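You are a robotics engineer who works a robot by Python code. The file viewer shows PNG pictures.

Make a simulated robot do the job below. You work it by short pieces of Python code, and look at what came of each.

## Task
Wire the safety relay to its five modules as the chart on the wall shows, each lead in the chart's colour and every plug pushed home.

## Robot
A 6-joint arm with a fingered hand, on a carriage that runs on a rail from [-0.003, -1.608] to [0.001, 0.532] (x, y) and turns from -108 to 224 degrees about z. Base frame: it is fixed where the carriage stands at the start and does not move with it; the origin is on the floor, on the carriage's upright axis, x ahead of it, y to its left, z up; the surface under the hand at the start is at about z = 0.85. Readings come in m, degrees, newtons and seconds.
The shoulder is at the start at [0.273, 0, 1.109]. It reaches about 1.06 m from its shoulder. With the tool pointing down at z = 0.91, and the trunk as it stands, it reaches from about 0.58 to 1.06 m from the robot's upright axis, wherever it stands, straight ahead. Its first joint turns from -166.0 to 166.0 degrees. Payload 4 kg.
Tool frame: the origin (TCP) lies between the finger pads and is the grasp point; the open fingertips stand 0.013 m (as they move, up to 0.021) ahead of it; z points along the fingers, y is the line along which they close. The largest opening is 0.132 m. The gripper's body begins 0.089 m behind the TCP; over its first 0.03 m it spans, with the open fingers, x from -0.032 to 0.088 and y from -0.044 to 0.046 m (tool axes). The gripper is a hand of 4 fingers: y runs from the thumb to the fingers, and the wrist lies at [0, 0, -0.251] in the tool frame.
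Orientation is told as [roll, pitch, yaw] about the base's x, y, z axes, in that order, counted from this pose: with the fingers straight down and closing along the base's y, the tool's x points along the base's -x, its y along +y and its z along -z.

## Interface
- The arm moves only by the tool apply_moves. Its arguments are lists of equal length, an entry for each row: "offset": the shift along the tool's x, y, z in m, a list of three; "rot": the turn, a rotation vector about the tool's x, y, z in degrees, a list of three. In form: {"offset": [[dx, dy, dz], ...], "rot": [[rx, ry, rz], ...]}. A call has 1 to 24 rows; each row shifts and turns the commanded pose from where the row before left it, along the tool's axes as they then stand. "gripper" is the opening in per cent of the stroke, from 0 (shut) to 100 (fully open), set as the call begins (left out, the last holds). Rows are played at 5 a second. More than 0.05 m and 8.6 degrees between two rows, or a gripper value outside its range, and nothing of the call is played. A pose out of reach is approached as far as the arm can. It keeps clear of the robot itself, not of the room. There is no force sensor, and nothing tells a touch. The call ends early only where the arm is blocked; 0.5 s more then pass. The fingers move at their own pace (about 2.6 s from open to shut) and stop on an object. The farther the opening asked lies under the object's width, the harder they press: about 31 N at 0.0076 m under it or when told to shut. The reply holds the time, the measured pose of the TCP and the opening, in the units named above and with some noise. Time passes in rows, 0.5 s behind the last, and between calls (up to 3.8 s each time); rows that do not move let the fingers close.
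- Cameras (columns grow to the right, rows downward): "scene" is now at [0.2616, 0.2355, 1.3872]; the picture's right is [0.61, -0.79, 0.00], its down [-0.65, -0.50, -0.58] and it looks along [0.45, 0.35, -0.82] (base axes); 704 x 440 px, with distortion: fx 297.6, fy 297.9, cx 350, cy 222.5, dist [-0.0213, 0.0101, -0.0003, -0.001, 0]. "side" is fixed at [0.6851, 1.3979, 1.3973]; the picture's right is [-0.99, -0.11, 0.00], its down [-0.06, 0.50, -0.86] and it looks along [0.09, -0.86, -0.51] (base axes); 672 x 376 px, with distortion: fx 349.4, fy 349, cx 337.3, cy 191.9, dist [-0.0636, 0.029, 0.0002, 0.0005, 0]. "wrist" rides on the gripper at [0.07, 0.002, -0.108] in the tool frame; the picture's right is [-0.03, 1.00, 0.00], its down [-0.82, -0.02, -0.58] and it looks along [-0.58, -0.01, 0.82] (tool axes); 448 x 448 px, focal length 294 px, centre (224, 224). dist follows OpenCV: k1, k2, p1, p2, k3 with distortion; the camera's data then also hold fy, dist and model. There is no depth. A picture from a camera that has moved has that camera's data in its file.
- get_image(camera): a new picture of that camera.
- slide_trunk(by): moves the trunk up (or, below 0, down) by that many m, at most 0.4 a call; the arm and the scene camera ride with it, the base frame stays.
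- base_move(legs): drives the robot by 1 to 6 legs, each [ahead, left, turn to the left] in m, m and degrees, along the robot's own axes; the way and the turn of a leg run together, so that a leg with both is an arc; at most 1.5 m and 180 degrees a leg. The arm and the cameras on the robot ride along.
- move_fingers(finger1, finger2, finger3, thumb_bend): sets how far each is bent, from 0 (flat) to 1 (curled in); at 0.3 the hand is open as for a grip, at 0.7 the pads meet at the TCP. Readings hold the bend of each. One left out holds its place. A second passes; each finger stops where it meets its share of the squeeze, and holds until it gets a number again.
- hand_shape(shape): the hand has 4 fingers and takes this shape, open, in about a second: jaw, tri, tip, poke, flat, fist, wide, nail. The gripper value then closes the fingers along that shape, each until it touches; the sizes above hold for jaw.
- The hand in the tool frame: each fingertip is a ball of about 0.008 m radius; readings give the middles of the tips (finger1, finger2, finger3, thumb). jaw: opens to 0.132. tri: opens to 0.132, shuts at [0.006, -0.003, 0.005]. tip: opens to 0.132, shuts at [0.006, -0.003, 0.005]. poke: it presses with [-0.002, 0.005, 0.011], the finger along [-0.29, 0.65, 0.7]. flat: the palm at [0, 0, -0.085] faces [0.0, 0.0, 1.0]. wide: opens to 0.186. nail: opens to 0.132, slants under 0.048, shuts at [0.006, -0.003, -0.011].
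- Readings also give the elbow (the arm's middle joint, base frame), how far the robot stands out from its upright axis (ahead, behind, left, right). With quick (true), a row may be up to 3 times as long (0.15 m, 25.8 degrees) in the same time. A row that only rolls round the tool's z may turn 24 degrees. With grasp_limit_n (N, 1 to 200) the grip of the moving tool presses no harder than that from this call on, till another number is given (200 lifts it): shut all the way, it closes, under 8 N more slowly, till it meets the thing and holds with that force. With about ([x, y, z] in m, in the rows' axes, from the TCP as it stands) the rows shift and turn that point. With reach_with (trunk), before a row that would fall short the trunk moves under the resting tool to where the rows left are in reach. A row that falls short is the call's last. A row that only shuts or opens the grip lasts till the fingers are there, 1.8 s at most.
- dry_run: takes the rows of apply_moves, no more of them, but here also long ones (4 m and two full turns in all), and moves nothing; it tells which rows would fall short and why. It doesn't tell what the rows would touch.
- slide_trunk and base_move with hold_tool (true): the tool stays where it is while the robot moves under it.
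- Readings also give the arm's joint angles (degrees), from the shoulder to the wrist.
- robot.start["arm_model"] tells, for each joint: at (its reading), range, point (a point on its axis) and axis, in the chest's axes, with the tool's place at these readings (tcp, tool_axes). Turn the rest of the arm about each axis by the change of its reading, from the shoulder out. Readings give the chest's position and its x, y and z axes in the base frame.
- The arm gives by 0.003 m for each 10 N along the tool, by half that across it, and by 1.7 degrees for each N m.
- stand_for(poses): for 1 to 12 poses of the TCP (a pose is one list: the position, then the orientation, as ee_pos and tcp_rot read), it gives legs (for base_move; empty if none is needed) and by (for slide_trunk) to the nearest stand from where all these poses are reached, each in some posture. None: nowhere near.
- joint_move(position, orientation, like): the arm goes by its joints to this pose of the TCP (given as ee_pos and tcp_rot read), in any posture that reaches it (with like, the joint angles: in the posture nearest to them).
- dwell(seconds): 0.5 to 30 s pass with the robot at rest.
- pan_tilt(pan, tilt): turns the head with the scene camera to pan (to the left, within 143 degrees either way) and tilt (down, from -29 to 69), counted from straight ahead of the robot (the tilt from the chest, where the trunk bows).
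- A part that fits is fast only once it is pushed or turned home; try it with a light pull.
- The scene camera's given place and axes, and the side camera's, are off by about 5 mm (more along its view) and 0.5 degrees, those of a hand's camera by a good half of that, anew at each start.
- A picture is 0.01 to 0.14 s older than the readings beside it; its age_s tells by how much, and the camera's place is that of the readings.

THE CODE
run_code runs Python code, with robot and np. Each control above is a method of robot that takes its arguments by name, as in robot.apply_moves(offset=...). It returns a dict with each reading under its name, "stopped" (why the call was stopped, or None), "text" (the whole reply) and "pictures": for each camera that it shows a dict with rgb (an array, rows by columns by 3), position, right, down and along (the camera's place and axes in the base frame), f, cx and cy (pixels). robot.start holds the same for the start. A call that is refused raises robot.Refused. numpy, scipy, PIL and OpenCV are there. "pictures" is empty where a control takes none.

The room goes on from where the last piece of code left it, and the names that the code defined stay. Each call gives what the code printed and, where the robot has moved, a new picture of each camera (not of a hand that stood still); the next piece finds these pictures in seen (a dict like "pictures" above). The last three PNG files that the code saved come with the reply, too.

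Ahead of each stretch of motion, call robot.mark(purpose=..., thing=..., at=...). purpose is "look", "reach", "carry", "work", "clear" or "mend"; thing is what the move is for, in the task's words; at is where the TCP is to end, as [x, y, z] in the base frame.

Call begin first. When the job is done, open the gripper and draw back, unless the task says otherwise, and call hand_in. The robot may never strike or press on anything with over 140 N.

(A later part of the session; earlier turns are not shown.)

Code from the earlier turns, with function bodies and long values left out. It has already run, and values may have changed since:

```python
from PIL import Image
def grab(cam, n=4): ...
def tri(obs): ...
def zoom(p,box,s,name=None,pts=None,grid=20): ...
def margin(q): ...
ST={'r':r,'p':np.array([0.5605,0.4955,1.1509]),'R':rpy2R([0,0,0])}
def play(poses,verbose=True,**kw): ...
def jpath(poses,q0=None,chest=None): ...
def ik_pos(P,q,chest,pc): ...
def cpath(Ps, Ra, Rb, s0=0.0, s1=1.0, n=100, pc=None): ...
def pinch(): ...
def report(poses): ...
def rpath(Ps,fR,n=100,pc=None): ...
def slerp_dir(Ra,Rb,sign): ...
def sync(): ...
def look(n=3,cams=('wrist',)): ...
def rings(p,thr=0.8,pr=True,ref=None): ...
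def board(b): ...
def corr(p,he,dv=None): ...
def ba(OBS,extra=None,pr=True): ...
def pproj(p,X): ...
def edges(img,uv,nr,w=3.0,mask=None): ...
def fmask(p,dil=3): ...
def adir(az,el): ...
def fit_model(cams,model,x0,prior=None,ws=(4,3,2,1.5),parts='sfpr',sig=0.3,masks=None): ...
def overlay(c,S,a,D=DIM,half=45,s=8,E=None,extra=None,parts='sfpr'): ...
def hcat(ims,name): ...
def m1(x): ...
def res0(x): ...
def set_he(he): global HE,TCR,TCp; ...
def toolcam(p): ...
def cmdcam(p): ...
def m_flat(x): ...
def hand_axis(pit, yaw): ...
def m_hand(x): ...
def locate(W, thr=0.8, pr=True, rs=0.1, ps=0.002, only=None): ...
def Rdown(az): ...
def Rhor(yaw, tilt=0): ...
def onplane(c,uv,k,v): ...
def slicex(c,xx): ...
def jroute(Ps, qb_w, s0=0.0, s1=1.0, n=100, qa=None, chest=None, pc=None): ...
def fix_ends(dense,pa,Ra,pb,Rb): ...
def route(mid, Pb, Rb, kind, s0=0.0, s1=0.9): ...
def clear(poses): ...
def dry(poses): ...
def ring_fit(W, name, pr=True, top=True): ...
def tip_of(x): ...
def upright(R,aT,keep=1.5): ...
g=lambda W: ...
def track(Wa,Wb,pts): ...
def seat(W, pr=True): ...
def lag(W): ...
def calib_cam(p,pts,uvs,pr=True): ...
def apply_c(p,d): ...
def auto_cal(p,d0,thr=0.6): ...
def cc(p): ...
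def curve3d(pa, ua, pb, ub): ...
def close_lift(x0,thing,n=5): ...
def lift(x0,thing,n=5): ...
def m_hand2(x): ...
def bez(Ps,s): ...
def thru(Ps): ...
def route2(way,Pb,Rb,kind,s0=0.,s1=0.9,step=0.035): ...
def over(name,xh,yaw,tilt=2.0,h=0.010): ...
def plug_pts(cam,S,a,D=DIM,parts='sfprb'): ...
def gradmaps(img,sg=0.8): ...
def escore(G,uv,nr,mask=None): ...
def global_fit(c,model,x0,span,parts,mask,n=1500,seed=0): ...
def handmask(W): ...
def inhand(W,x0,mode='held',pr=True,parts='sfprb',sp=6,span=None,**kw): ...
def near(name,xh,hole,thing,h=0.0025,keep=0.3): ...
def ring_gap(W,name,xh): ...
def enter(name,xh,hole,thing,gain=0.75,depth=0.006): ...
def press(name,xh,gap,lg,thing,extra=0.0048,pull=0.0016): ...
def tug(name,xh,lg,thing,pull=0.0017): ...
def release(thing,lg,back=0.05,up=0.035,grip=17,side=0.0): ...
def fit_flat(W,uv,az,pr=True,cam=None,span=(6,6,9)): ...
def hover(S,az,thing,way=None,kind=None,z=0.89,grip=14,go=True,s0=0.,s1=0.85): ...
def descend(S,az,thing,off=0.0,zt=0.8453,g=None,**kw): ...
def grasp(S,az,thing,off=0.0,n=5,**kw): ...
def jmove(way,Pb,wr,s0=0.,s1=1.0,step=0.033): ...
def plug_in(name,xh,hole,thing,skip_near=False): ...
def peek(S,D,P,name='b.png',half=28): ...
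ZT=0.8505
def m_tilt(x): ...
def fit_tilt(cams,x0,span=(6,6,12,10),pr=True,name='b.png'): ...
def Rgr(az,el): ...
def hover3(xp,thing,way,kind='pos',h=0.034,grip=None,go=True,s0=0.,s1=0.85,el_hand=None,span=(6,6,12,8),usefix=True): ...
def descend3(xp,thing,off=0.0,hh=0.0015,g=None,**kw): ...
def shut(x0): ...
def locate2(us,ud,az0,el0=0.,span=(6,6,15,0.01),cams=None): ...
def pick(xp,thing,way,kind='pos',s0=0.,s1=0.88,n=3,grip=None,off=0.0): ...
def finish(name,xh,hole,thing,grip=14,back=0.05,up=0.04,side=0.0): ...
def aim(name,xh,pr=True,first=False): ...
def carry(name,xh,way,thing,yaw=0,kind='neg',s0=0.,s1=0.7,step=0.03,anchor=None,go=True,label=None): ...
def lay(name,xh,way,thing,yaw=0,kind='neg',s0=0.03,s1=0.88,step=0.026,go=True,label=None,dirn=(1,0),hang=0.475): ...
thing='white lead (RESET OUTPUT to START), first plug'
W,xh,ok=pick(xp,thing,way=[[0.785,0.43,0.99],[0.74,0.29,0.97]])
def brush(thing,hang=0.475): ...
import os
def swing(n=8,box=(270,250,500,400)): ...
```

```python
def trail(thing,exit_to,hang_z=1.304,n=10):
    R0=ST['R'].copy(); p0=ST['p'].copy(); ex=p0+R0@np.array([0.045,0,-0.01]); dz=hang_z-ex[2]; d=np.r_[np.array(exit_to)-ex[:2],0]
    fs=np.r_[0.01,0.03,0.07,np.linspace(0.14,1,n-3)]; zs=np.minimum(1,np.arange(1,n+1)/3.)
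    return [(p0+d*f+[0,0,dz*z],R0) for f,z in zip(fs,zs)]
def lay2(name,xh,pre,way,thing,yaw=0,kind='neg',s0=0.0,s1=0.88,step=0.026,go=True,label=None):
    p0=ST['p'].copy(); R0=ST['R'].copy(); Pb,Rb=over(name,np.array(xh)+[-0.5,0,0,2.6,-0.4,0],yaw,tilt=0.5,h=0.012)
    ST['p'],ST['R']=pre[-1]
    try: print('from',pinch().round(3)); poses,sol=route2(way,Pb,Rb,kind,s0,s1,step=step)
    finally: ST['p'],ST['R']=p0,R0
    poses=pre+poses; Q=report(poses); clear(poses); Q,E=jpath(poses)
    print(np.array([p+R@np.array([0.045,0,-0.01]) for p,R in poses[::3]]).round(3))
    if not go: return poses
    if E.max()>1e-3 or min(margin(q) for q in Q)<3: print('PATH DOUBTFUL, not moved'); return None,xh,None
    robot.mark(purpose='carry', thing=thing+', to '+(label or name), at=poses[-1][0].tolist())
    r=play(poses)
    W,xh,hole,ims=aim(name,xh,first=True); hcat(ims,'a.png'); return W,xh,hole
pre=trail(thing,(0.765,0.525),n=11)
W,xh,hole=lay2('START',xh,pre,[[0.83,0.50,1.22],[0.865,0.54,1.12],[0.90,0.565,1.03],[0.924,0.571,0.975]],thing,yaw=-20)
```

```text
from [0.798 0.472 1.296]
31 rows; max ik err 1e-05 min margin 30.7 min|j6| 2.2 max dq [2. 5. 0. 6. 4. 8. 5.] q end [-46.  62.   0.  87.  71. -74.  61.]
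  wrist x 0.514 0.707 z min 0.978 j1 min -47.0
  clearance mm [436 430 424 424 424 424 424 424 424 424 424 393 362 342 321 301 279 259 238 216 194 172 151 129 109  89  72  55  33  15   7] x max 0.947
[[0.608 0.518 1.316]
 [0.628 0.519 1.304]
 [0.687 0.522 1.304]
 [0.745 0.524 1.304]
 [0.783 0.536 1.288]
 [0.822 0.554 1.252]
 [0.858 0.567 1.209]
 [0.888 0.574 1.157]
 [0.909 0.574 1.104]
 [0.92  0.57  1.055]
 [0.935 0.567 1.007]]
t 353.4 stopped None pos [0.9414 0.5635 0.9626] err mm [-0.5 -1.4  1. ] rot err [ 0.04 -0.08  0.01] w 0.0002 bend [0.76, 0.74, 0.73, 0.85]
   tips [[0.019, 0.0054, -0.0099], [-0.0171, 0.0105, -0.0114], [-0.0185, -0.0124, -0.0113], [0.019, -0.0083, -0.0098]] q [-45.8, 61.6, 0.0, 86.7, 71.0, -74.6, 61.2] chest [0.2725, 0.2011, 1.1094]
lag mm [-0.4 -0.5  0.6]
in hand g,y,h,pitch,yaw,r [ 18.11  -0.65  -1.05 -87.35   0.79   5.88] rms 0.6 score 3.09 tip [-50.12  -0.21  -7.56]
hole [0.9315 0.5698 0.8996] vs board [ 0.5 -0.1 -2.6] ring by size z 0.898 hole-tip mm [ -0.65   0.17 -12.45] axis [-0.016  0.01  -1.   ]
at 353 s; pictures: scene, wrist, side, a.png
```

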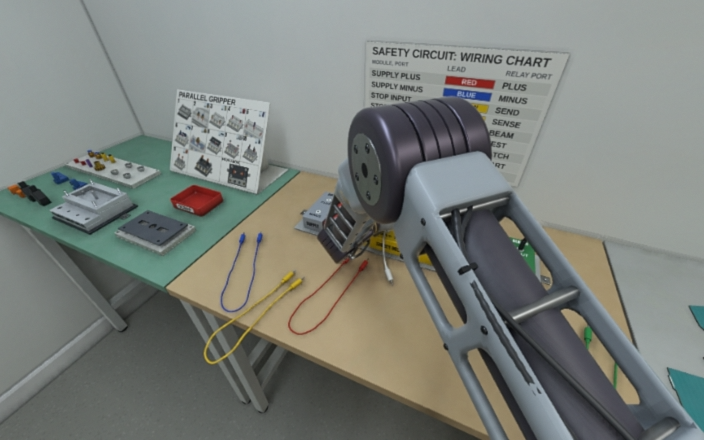

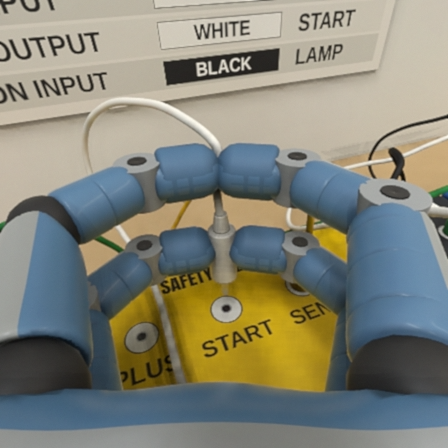

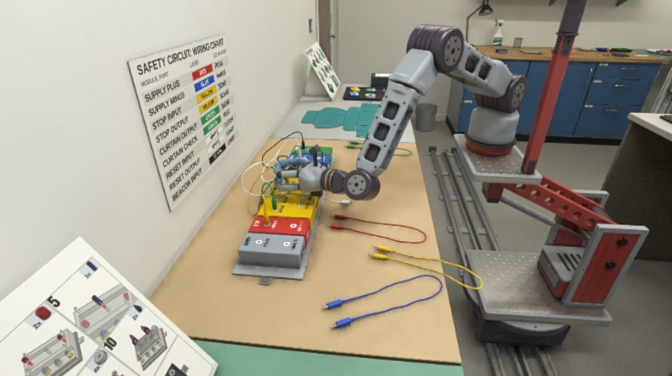

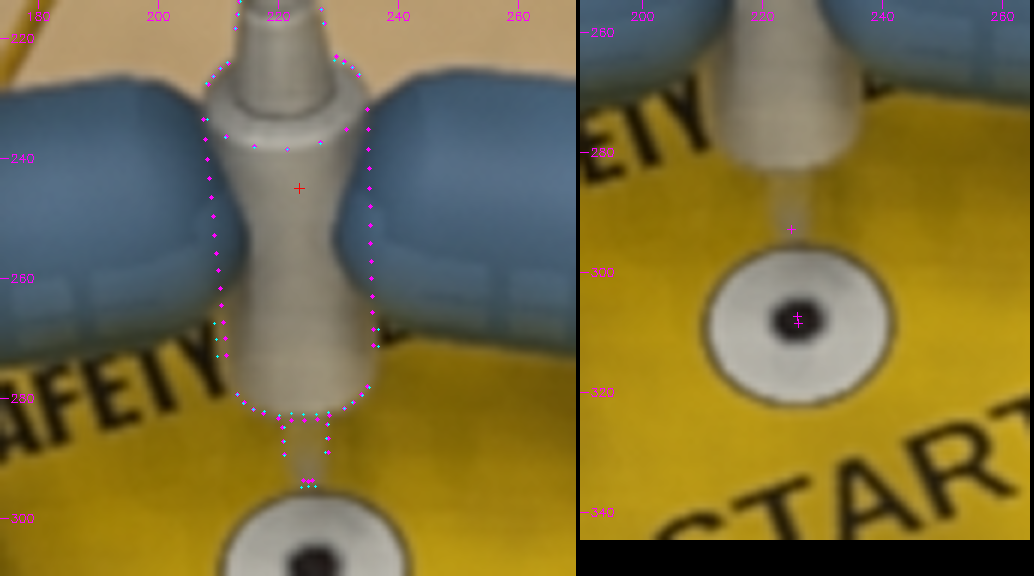

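```python
W=look(4); xh,im=inhand(W,[18.1,-0.65,-1.05,-86.3,0.8],span=[0.5,0.5,0,1,1,0],sp=1.5,parts='sfrb')
xh,lg,out=finish('START',xh,hole,thing)
if out: W,D,Sx=out
```

```text
in hand g,y,h,pitch,yaw,r [ 18.01  -0.65  -1.05 -86.59   0.71   5.9 ] rms 0.53 score 3.11 tip [-50.01  -0.25  -7.14]
t 354.5 stopped None pos [0.9397 0.5657 0.9516] err mm [-1.3  0.3  0.1] rot err [0.08 0.33 0.12] w 0.0002 bend [0.76, 0.74, 0.73, 0.85]
   tips [[0.019, 0.0054, -0.0099], [-0.0171, 0.0105, -0.0114], [-0.0185, -0.0124, -0.0113], [0.019, -0.0083, -0.0098]] q [-45.9, 62.5, 0.0, 86.2, 71.1, -74.4, 61.2] chest [0.2725, 0.201, 1.1093]
lag mm [-0.3  0.4  0.5]
in hand g,y,h,pitch,yaw,r [ 18.1   -0.59  -1.05 -87.26   1.1    5.9 ] rms 0.55 score 2.92 tip [-50.11   0.03  -7.51]
hole [0.9315 0.5692 0.8996] vs board [ 0.5 -0.7 -2.6] ring by size z 0.8986 hole-tip mm [ 0.44 -0.43 -2.42] axis [-0.018 -0.001 -1.   ]
t 355.7 stopped None pos [0.9417 0.5659 0.9461] err mm [0.4 0.8 3. ] rot err [0.09 0.2  0.12] w 0.0002 bend [0.76, 0.74, 0.73, 0.85]
   tips [[0.019, 0.0054, -0.0099], [-0.0171, 0.0105, -0.0114], [-0.0179, -0.0114, -0.0115], [0.019, -0.0083, -0.0098]] q [-45.8, 63.2, 0.0, 85.9, 71.0, -74.4, 61.5] chest [0.2723, 0.201, 1.1094]
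lag mm [0.3 0.3 3.1]
in hand g,y,h,pitch,yaw,r [ 17.69  -0.75  -1.05 -87.26   0.97   5.87] rms 0.41 score 2.53 tip [-49.7   -0.21  -7.53]
gap shoulder-ring mm 11.2 side 0.6 score 33.8
t 357.4 stopped None pos [0.9409 0.5661 0.9354] err mm [-0.4  1.   6.1] rot err [0.11 0.19 0.22] w 0.0002 bend [0.76, 0.74, 0.74, 0.85]
   tips [[0.019, 0.0054, -0.0099], [-0.0182, 0.0103, -0.0115], [-0.0181, -0.0097, -0.0122], [0.0189, -0.007, -0.011]] q [-45.9, 64.4, 0.0, 85.1, 70.9, -74.6, 62.0] chest [0.2719, 0.2015, 1.1094]
lag mm [0.4 1.8 7. ]
in hand g,y,h,pitch,yaw,r [ 17.01  -0.11  -1.05 -87.26   0.66   5.88] rms 0.29 score 2.37 tip [-49.02   0.24  -7.56]
gap shoulder-ring mm 0.8 side 0.6 score 27.6
t 358.1 stopped None pos [0.9412 0.5657 0.9371] err mm [-0.1  0.6 -0.9] rot err [-0.01  0.37  0.22] w 0.0002 bend [0.76, 0.74, 0.74, 0.85]
   tips [[0.019, 0.0054, -0.0099], [-0.0184, 0.0104, -0.0112], [-0.0182, -0.0111, -0.0125], [0.0189, -0.007, -0.011]] q [-45.9, 64.1, 0.0, 85.5, 71.0, -74.5, 61.9] chest [0.2734, 0.202, 1.1093]
lag mm [ 0.   1.  -1.1]
in hand g,y,h,pitch,yaw,r [ 17.89  -0.04  -1.05 -87.26   0.67   5.89] rms 0.31 score 2.52 tip [-49.9    0.33  -7.52]
gap shoulder-ring mm 0.6 side 0.6 score 29.3
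HOME
in hand g,y,h,pitch,yaw,r [ 17.9   -0.03  -1.05 -87.26   0.7    5.89] rms 0.3 score 2.52 tip [-49.91   0.36  -7.52]
gap shoulder-ring mm 0.6 side 0.6 score 28.6
t 360.1 stopped None pos [0.8957 0.5819 0.9766] err mm [ 1.4 -0.3 -0.3] rot err [0.1  0.31 0.12] w 0.0196 bend [0.7, 0.7, 0.7, 0.54]
   tips [[0.0182, 0.0164, -0.0108], [-0.0183, 0.018, -0.0111], [-0.0176, -0.0169, -0.0112], [0.0172, -0.017, -0.0111]] q [-50.1, 58.2, 0.0, 91.6, 74.7, -76.7, 61.6] chest [0.2732, 0.2018, 1.1094]
at 360 s; pictures: scene, wrist, side, c.png, a.png
```

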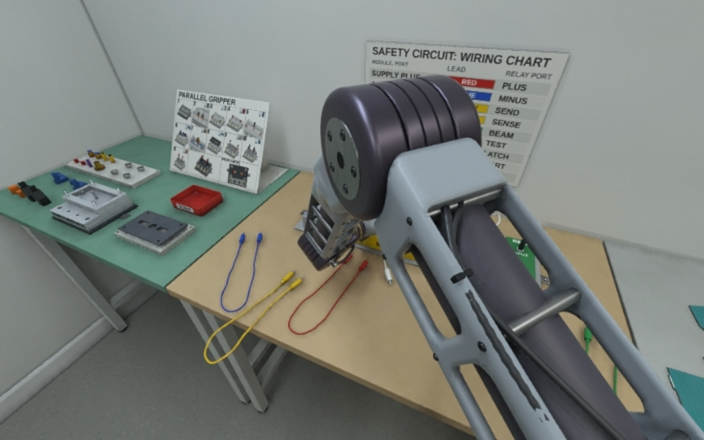

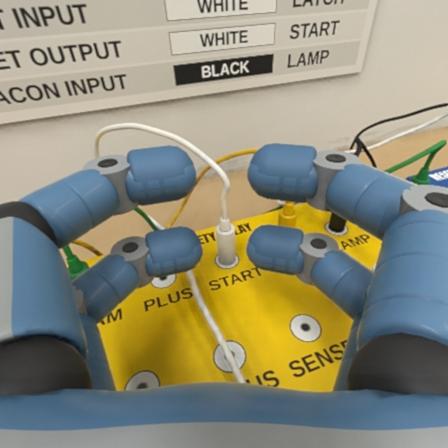

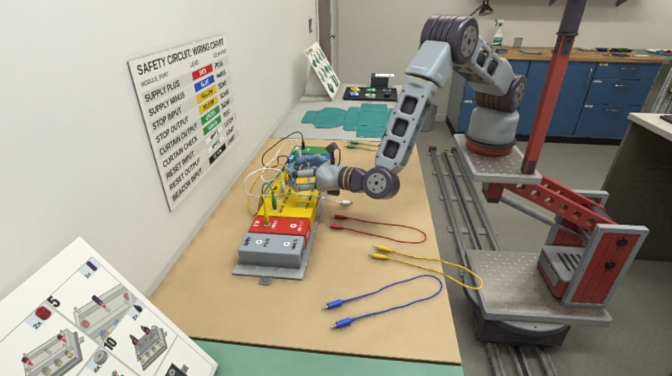

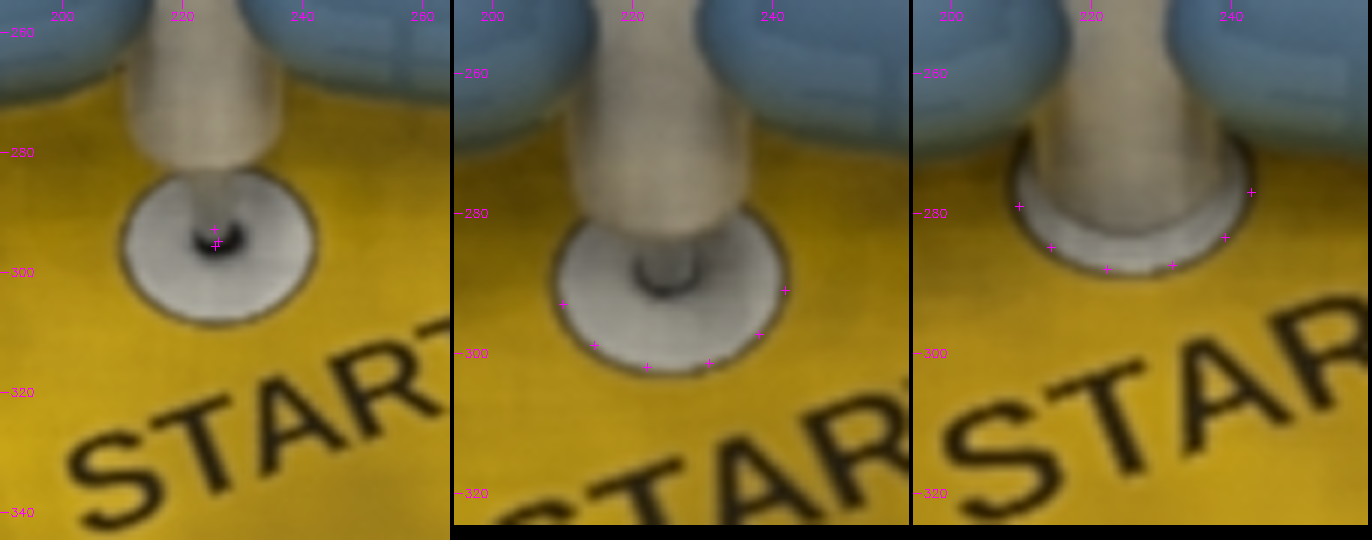

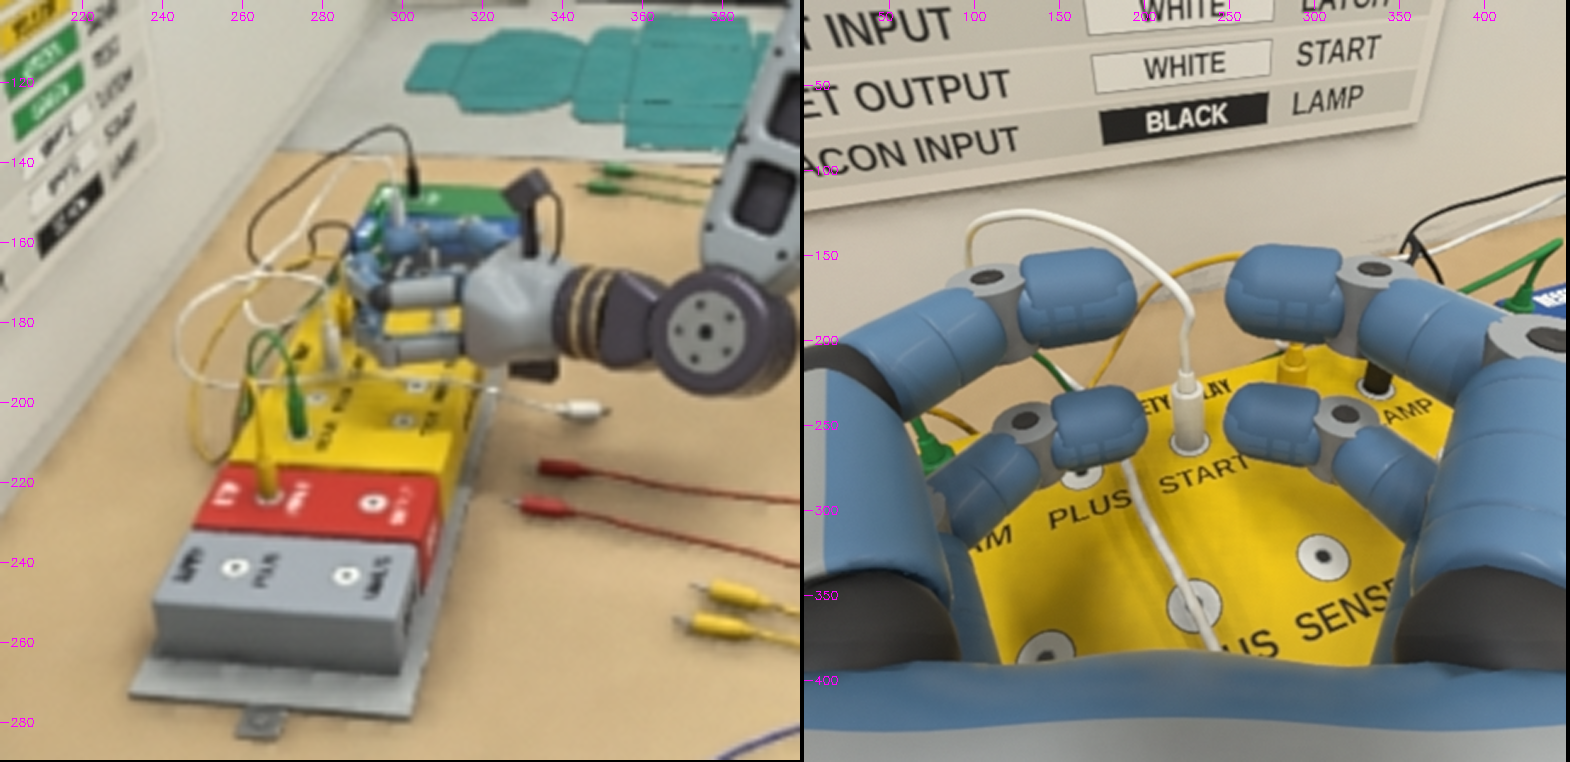

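```python
W,D,Sx=look(3,('wrist','side','scene')); cs,cd=cc(Sx),cc(D)
hcat([zoom(Sx,(365,240,415,295),14,grid=10),zoom(D,(315,180,370,225),14,grid=10)],'a.png')
```

```text
at 360 s; pictures: a.png
```

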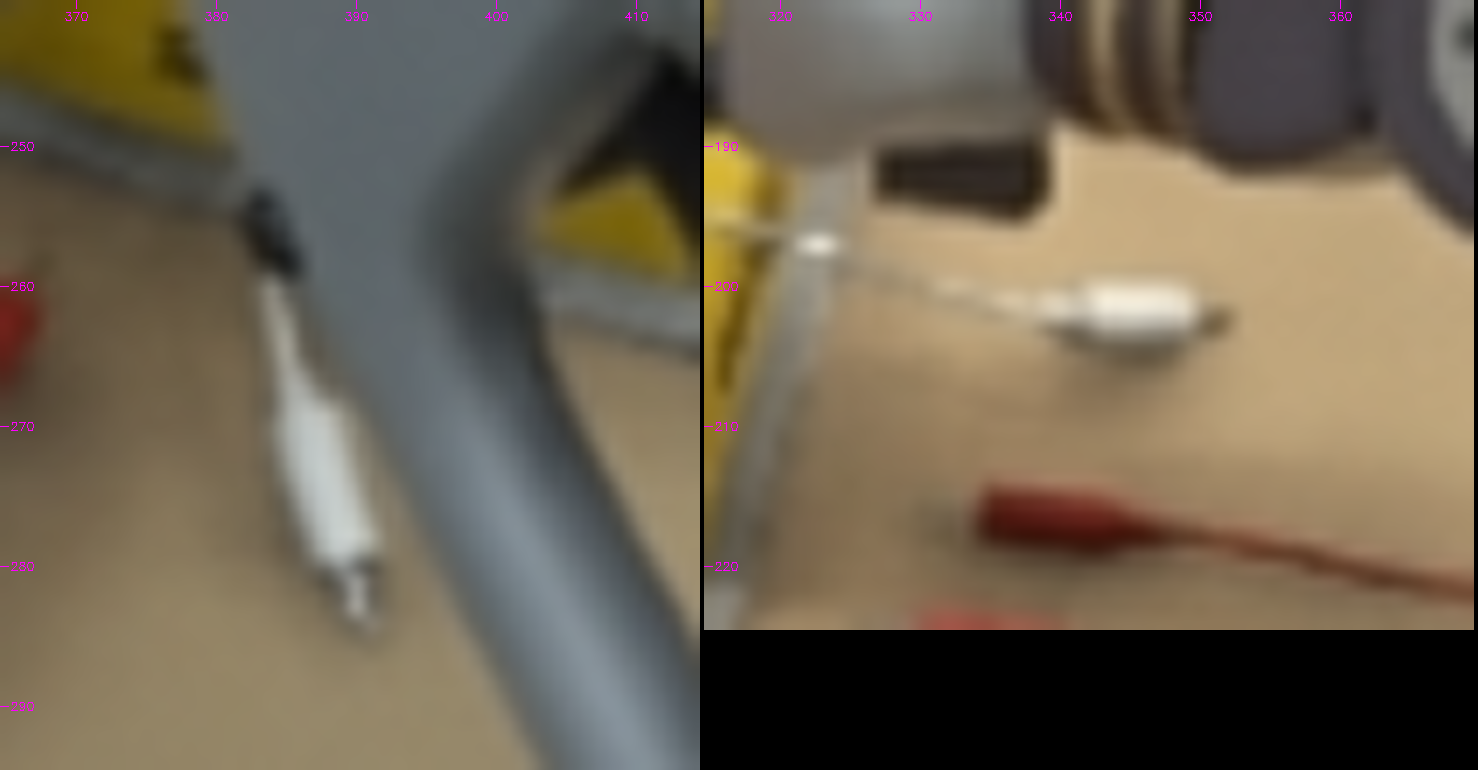

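```python
for us,ud in (((390.8,284.3),(352,202.8)),((389.3,279.8),(349.7,202)),((386.3,269),(341.7,201.7)),((384,260),(332,200.3))):
    print(tri([(cs,np.array(us)),(cd,np.array(ud))]))
xp=fit_tilt([cs,cd],[742,542,215,-18],span=(6,6,12,10),name='b.png'); print(m_tilt(xp)[:2])
```

```text
(array([0.7369, 0.5346, 0.8531]), [array([-0.3,  0.4]), array([-0.3, -0.3])])
(array([0.7432, 0.5409, 0.8595]), [array([-0.3,  0.4]), array([-0.3, -0.3])])
(array([0.765 , 0.5564, 0.8686]), [array([-0.2,  0.3]), array([-0.2, -0.2])])
(array([0.7887, 0.5689, 0.8765]), [array([ 0.6, -1. ]), array([0.7, 0.7])])
plug x,y,az,el [747.34 538.28 226.26 -26.14] score 4.75
(array([0.7473, 0.5383, 0.8573]), array([-0.6207, -0.6486, -0.4405]))
at 360 s; pictures: b.png
```

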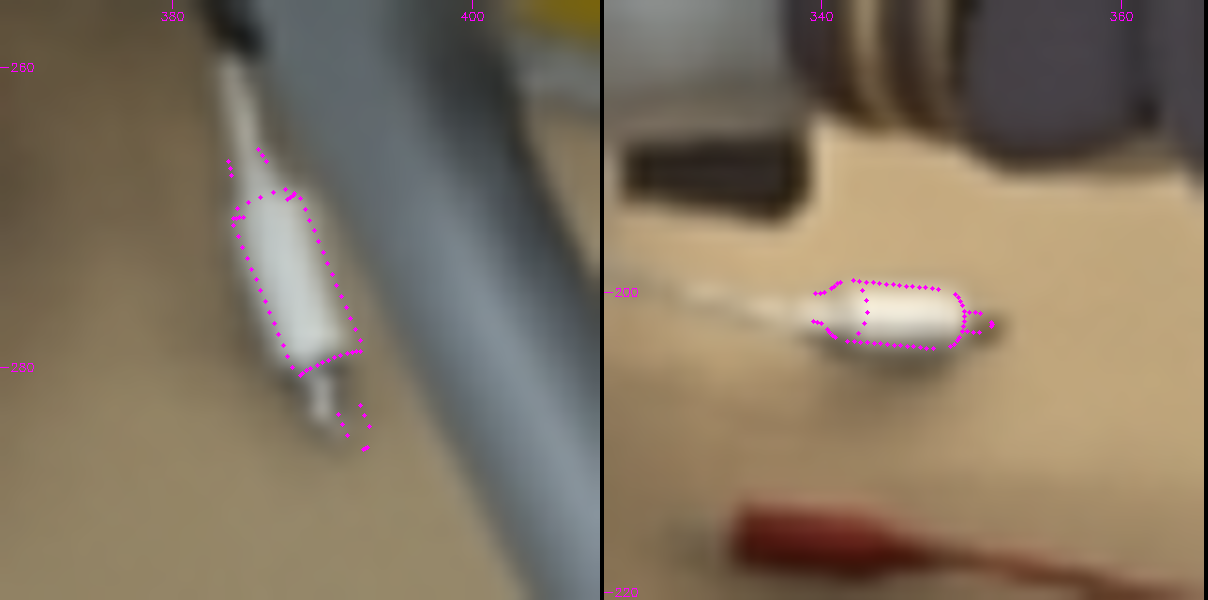

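```python
thing='white lead (RESET OUTPUT to START), second plug'
xp=np.array([745,540,218,-21.])
way=[[0.82,0.585,0.98],[0.765,0.56,0.95]]
poses=hover3(xp,thing,way,go=False,s1=0.85)
```

```text
14 rows; max ik err 1e-05 min margin 27.1 min|j6| 2.8 max dq [2. 5. 0. 7. 7. 9. 2.] q end [-35.  36.   0. 112.   5.  11.  83.]
  wrist x 0.622 0.697 z min 1.003 j1 min -50.0
  clearance mm [ 25  31  36  42  66  66 100  96  90  83  74  64  45  34] x max 0.896
[[-50.  56.   0.  95.  73. -74.  62.]
 [-47.  42.   0. 112.  57. -54.  68.]
 [-41.  32.   0. 119.  37. -29.  74.]
 [-36.  30.   0. 117.  17.  -3.  80.]
 [-35.  35.   0. 111.   4.  13.  84.]]
every row is in reach
at 360 s; pictures: scene, wrist, side
```

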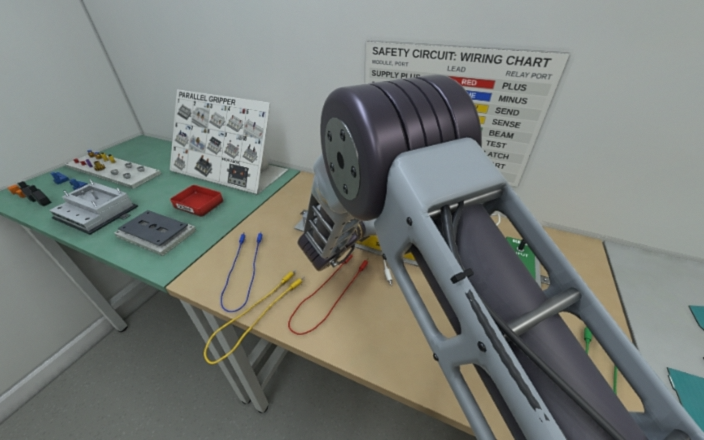

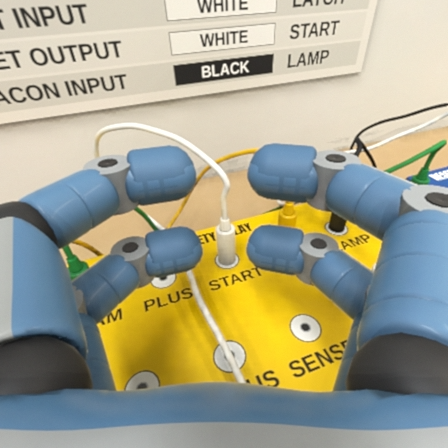

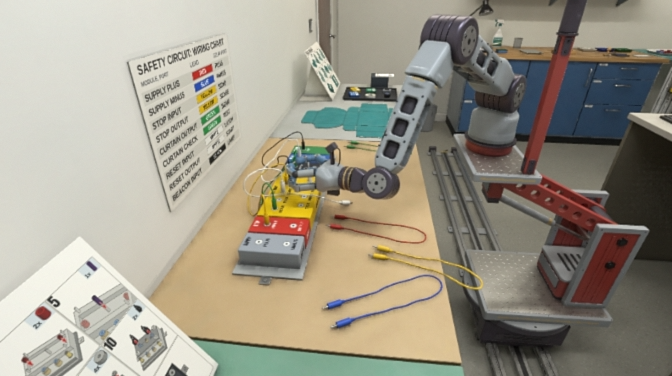

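```python
W,xp=hover3(xp,thing,way,s1=0.85)
```

```text
14 rows; max ik err 1e-05 min margin 27.1 min|j6| 2.8 max dq [2. 5. 0. 7. 7. 9. 2.] q end [-35.  36.   0. 112.   5.  11.  83.]
  wrist x 0.622 0.697 z min 1.003 j1 min -50.0
  clearance mm [ 25  31  36  42  66  66 100  96  90  83  74  64  45  34] x max 0.896
t 363.3 stopped None pos [0.7655 0.5555 0.8948] err mm [-0.5 -0.9  0.4] rot err [ 0.14 -0.02 -0.46] w 0.0196 bend [0.7, 0.7, 0.7, 0.54]
   tips [[0.0182, 0.0164, -0.0108], [-0.0183, 0.018, -0.0111], [-0.0176, -0.0169, -0.0112], [0.0172, -0.017, -0.0111]] q [-35.2, 36.4, 0.0, 111.6, 4.2, 11.0, 83.9] chest [0.2732, 0.2018, 1.1095]
plug x,y,az,el [746.03 540.33 217.67 -19.99] score 4.07
at 363 s; pictures: scene, wrist, side, a.png
```

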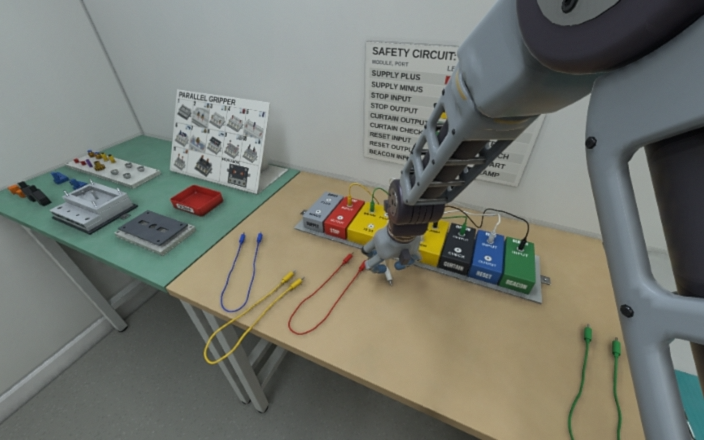

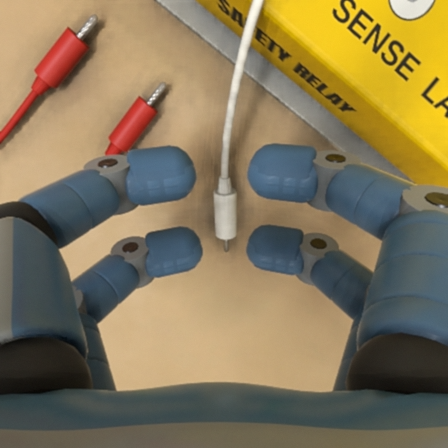

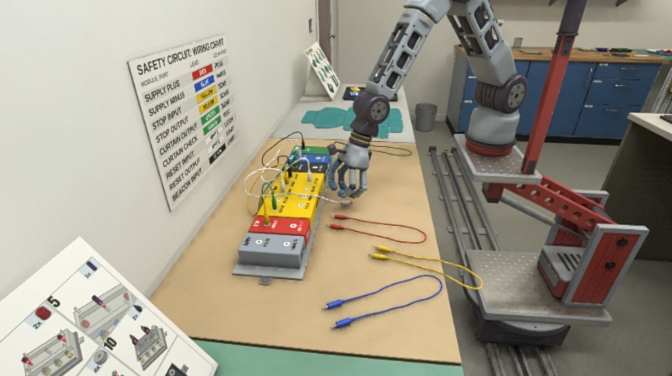

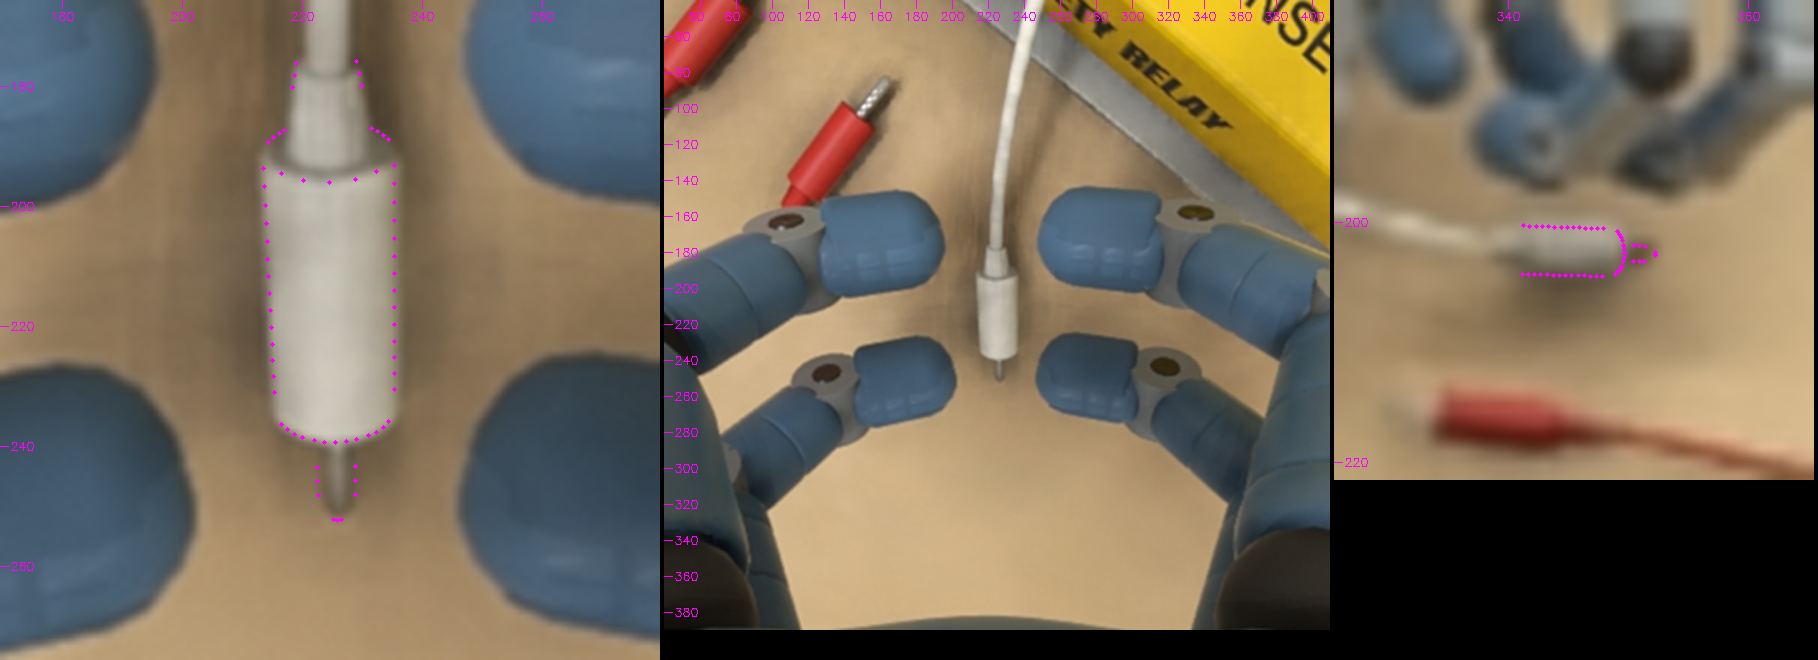

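```python
W,xh,im,lg=descend3(xp,thing,hh=0.002)
S,a,_=m_tilt(xp); Pm=ST['p']+lg*1e-3; St=ST['R'].T@(S-Pm); at=ST['R'].T@a; print('shoulder in tool by the world fit',St*1e3,at)
ims=[im]
if abs(xh[1])<2 and 18<xh[0]<23.5:
    xh[2]=-2.0
    r=play([(ST['p'],ST['R'])]*4,gripper=0,grasp_limit_n=5)
    for k in range(2):
        t=r['fingertips']; gap=t[1][1]-t[2][1]; print('gap',gap)
        if gap>0.0255: r=robot.dwell(seconds=0.5); ST['r']=r
    W=look(3); xh,im=inhand(W,xh); ims.append(im); print(r['fingertips'])
hcat(ims+[zoom(W,(100,130,350,330),3)],'a.png')
```

```text
t 364.7 stopped None pos [0.7785 0.5644 0.8608] err mm [ 1.1 -0.1  1. ] rot err [-0.2  -0.05 -0.14] w 0.0196 bend [0.7, 0.7, 0.7, 0.54]
   tips [[0.0182, 0.0164, -0.0108], [-0.0183, 0.018, -0.0111], [-0.0176, -0.0169, -0.0112], [0.0172, -0.017, -0.0111]] q [-35.3, 41.6, 0.0, 107.9, 2.7, 10.7, 85.3] chest [0.2732, 0.2018, 1.1094]
lag mm [0.9 0.7 0.4]
in hand g,y,h,pitch,yaw,r [ 22.18  -0.71  -1.3  -90.69  -0.02   6.01] rms 0.37 score 4.24 tip [-54.16  -0.73  -9.74]
shoulder in tool by the world fit [-39.7492   0.0179 -10.0599] [-1. -0. -0.]
t 366.5 stopped None pos [0.7784 0.5643 0.8611] err mm [ 1.  -0.2  1.3] rot err [-0.2  -0.05 -0.14] w 0.0017 bend [0.75, 0.73, 0.73, 0.61]
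   tips [[0.0179, 0.006, -0.0105], [-0.018, 0.0115, -0.0121], [-0.0178, -0.0116, -0.0119], [0.019, -0.008, -0.0097]] q [-35.2, 41.5, 0.0, 107.9, 2.8, 10.7, 85.3] chest [0.2732, 0.2018, 1.1095]
gap 0.0231
gap 0.0231
in hand g,y,h,pitch,yaw,r [ 21.38   0.07  -2.   -91.72   2.54   5.88] rms 0.43 score 3.36 tip [-53.27   1.64 -11.06]
[[0.0179, 0.006, -0.0105], [-0.018, 0.0115, -0.0121], [-0.0178, -0.0116, -0.0119], [0.019, -0.008, -0.0097]]
at 367 s; pictures: scene, wrist, side, a.png
```

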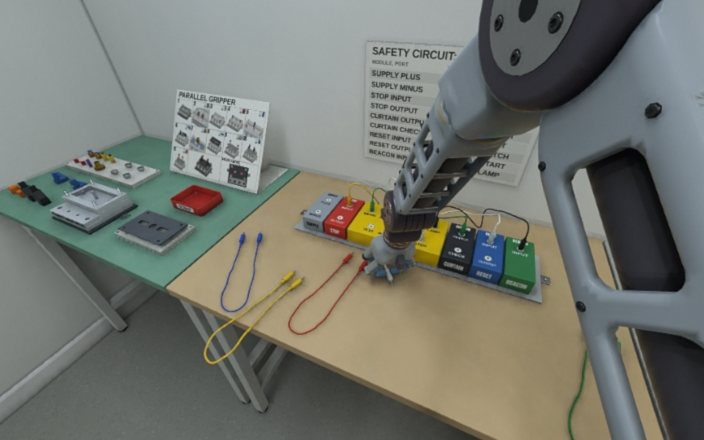

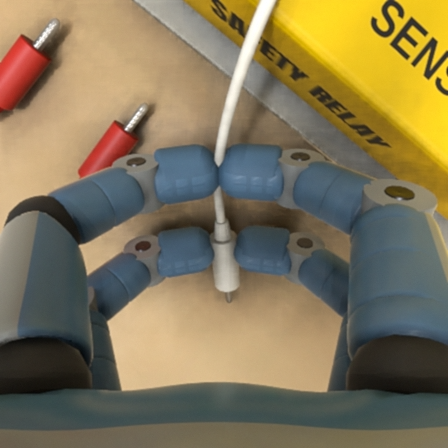

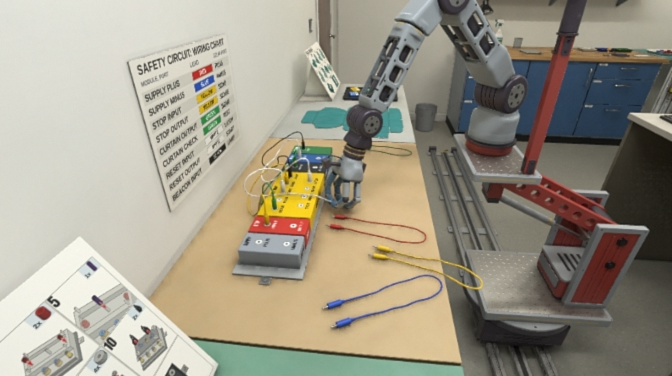

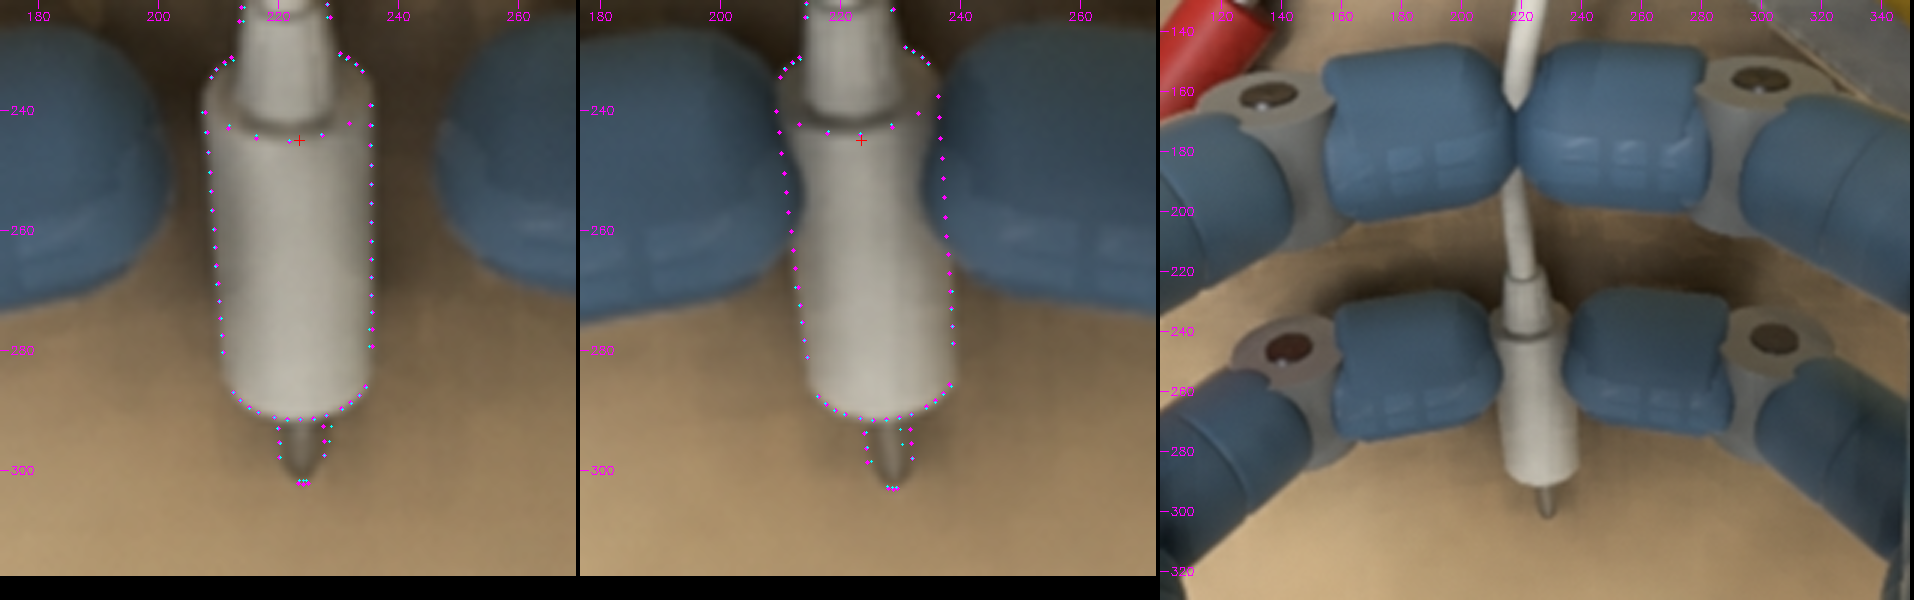

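```python
W,xh,im,gap=lift(xh,thing,n=3)
if gap>0.02 and abs(xh[3]+90)<6:
    W,xh,hole=carry('res_out',xh,[[0.80,0.575,0.98],[0.88,0.60,1.09],[0.985,0.57,1.15],[1.03,0.47,1.135],[1.02,0.385,1.08],[0.955,0.366,1.055],[0.888,0.346,1.017]],thing,yaw=0,s1=0.55,anchor='START',label='RESET OUTPUT')
else: hcat([im],'a.png')
```

```text
t 367.5 stopped None pos [0.7792 0.5654 0.8845] err mm [1.8 0.9 0.7] rot err [-0.2  -0.05 -0.04] w 0.0019 bend [0.75, 0.73, 0.73, 0.61]
   tips [[0.0179, 0.006, -0.0105], [-0.018, 0.0115, -0.0121], [-0.0178, -0.0116, -0.0119], [0.019, -0.008, -0.0097]] q [-35.3, 39.0, 0.0, 107.8, 2.1, 13.3, 86.0] chest [0.2732, 0.2019, 1.1095]
in hand g,y,h,pitch,yaw,r [ 21.32  -0.02  -1.99 -91.1    2.34   5.71] rms 0.44 score 2.56 tip [-53.24   1.42 -10.67]
front gap 23.1
30 rows; max ik err 1e-05 min margin 14.5 min|j6| 0.9 max dq [3. 4. 0. 5. 4. 5. 3.] q end [-21.  50.   0. 132.  21. -90.  93.]
  wrist x 0.627 0.793 z min 0.973 j1 min -36.0
  clearance mm [ 21  36  65  93  94 107 129 134 152 169 185 198 208 226 222 215 207 196 182 166 149 136 124 116 106  92  69  41  20   9] x max 1.042
span max 0.249
t 374.6 stopped None pos [0.8783 0.3392 0.9646] err mm [ 0.3 -0.3  0.5] rot err [-0.05  0.07 -0.18] w 0.0005 bend [0.76, 0.74, 0.73, 0.86]
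   tips [[0.018, 0.0041, -0.0112], [-0.018, 0.0106, -0.0122], [-0.0177, -0.0114, -0.0124], [0.0197, -0.0059, -0.0115]] q [-21.3, 50.2, 0.0, 131.4, 21.7, -89.5, 92.5] chest [0.2732, 0.2018, 1.1095]
lag mm [0.8 0.6 0.5]
in hand g,y,h,pitch,yaw,r [ 20.92  -0.    -1.99 -88.58   0.51   5.88] rms 0.29 score 3.03 tip [-52.96   0.31  -9.13]
hole [0.8667 0.3392 0.8996] vs board [ 1.1 -1.  -2.6] ring by size z 0.9018 hole-tip mm [ -0.38  -1.84 -11.91] axis [-0.01   0.025 -1.   ]
at 375 s; pictures: scene, wrist, side, a.png
```

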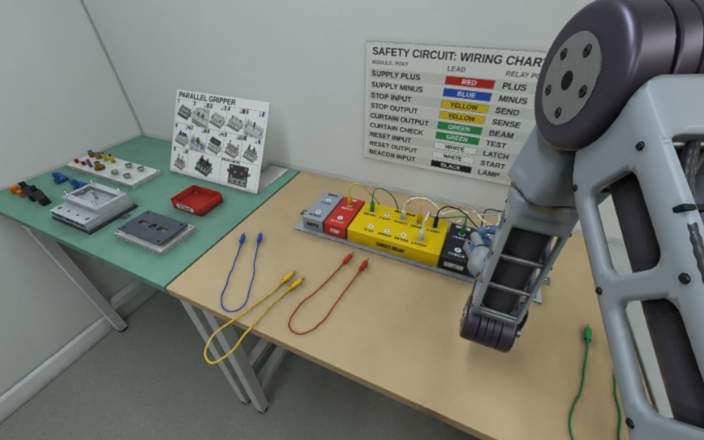

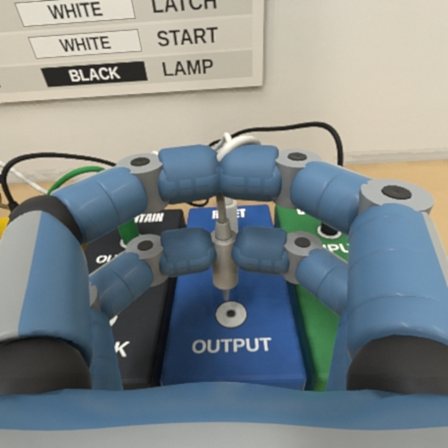

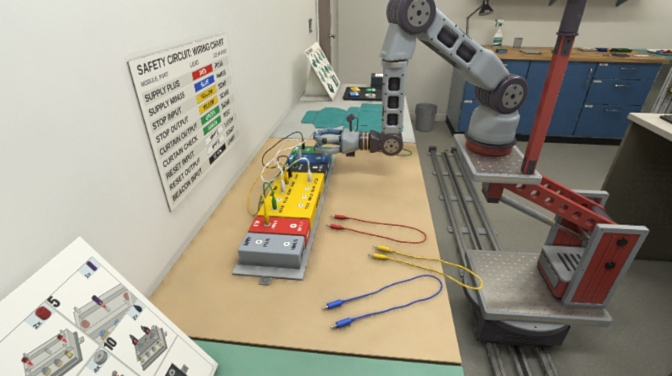

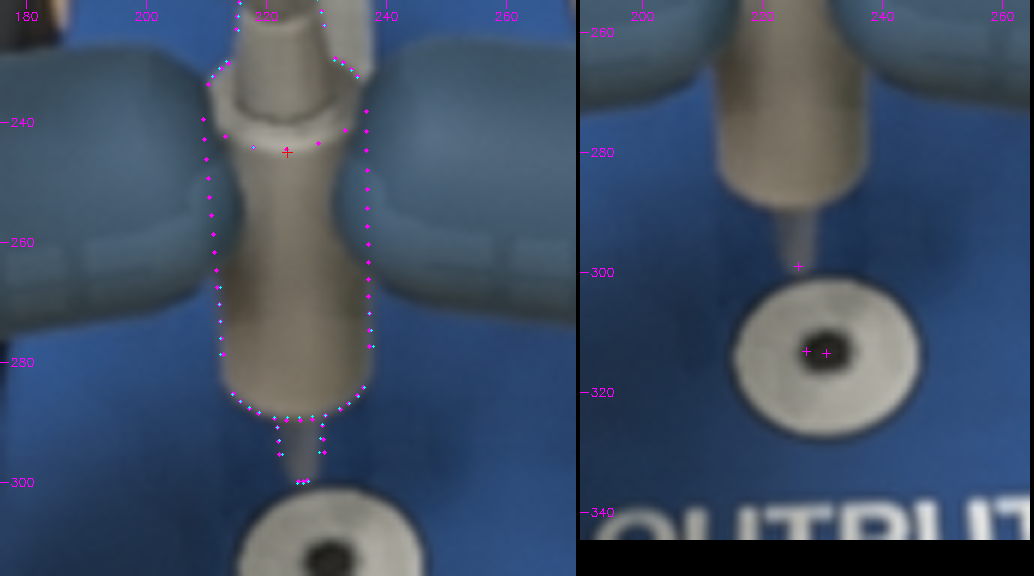

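```python
xh,lg,out=finish('res_out',xh,hole,thing)
if out: W,D,Sx=out
```

```text
t 375.5 stopped None pos [0.8771 0.3399 0.9553] err mm [-0.3  0.9  0.5] rot err [-0.21  0.16 -0.27] w 0.0005 bend [0.76, 0.74, 0.73, 0.86]
   tips [[0.018, 0.0041, -0.0112], [-0.018, 0.0106, -0.0122], [-0.0177, -0.0114, -0.0124], [0.0197, -0.0059, -0.0115]] q [-21.3, 51.6, 0.0, 131.1, 21.8, -90.6, 91.3] chest [0.2732, 0.2018, 1.1094]
lag mm [-0.1  0.9  0.9]
in hand g,y,h,pitch,yaw,r [ 20.93   0.    -1.99 -88.6    0.69   5.92] rms 0.42 score 2.85 tip [-52.96   0.42  -9.14]
hole [0.8662 0.3392 0.8996] vs board [ 0.6 -1.  -2.6] ring by size z 0.9008 hole-tip mm [-0.46  0.15 -2.5 ] axis [-0.006 -0.003 -1.   ]
t 376.8 stopped None pos [0.8776 0.3391 0.9496] err mm [ 0.5 -0.   3.3] rot err [-0.11  0.24 -0.17] w 0.0006 bend [0.76, 0.74, 0.74, 0.86]
   tips [[0.018, 0.0041, -0.0112], [-0.018, 0.0106, -0.0122], [-0.0177, -0.0114, -0.0124], [0.0197, -0.0059, -0.0115]] q [-21.2, 52.6, 0.0, 130.6, 21.7, -91.1, 91.6] chest [0.273, 0.2018, 1.1095]
lag mm [0.5 0.5 2.9]
in hand g,y,h,pitch,yaw,r [ 20.47  -0.09  -1.99 -88.6    1.21   6.03] rms 0.54 score 2.45 tip [-52.5    0.64  -9.15]
gap shoulder-ring mm 11.2 side -0.6 score 45.1
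t 378.5 stopped None pos [0.8775 0.3391 0.9395] err mm [ 0.4 -0.   7.2] rot err [-0.08 -0.07 -0.27] w 0.0 bend [0.77, 0.74, 0.74, 0.86]
   tips [[0.0179, 0.0034, -0.0112], [-0.018, 0.0106, -0.0122], [-0.0175, -0.0101, -0.0122], [0.0187, -0.0047, -0.0117]] q [-21.3, 54.3, 0.0, 130.0, 21.8, -92.1, 92.0] chest [0.2718, 0.2007, 1.1096]
lag mm [-0.1 -0.   7. ]
in hand g,y,h,pitch,yaw,r [ 20.06   0.    -1.99 -88.6    1.3    6.15] rms 0.47 score 2.43 tip [-52.09   0.77  -9.16]
gap shoulder-ring mm 1.4 side 0.0 score 35.2
NOT home
in hand g,y,h,pitch,yaw,r [ 20.06  -0.05  -1.99 -88.6    1.11   6.17] rms 0.49 score 2.42 tip [-52.1    0.61  -9.16]
gap shoulder-ring mm 1.4 side 0.0 score 35.8
not released
at 379 s; pictures: scene, wrist, side, a.png
```

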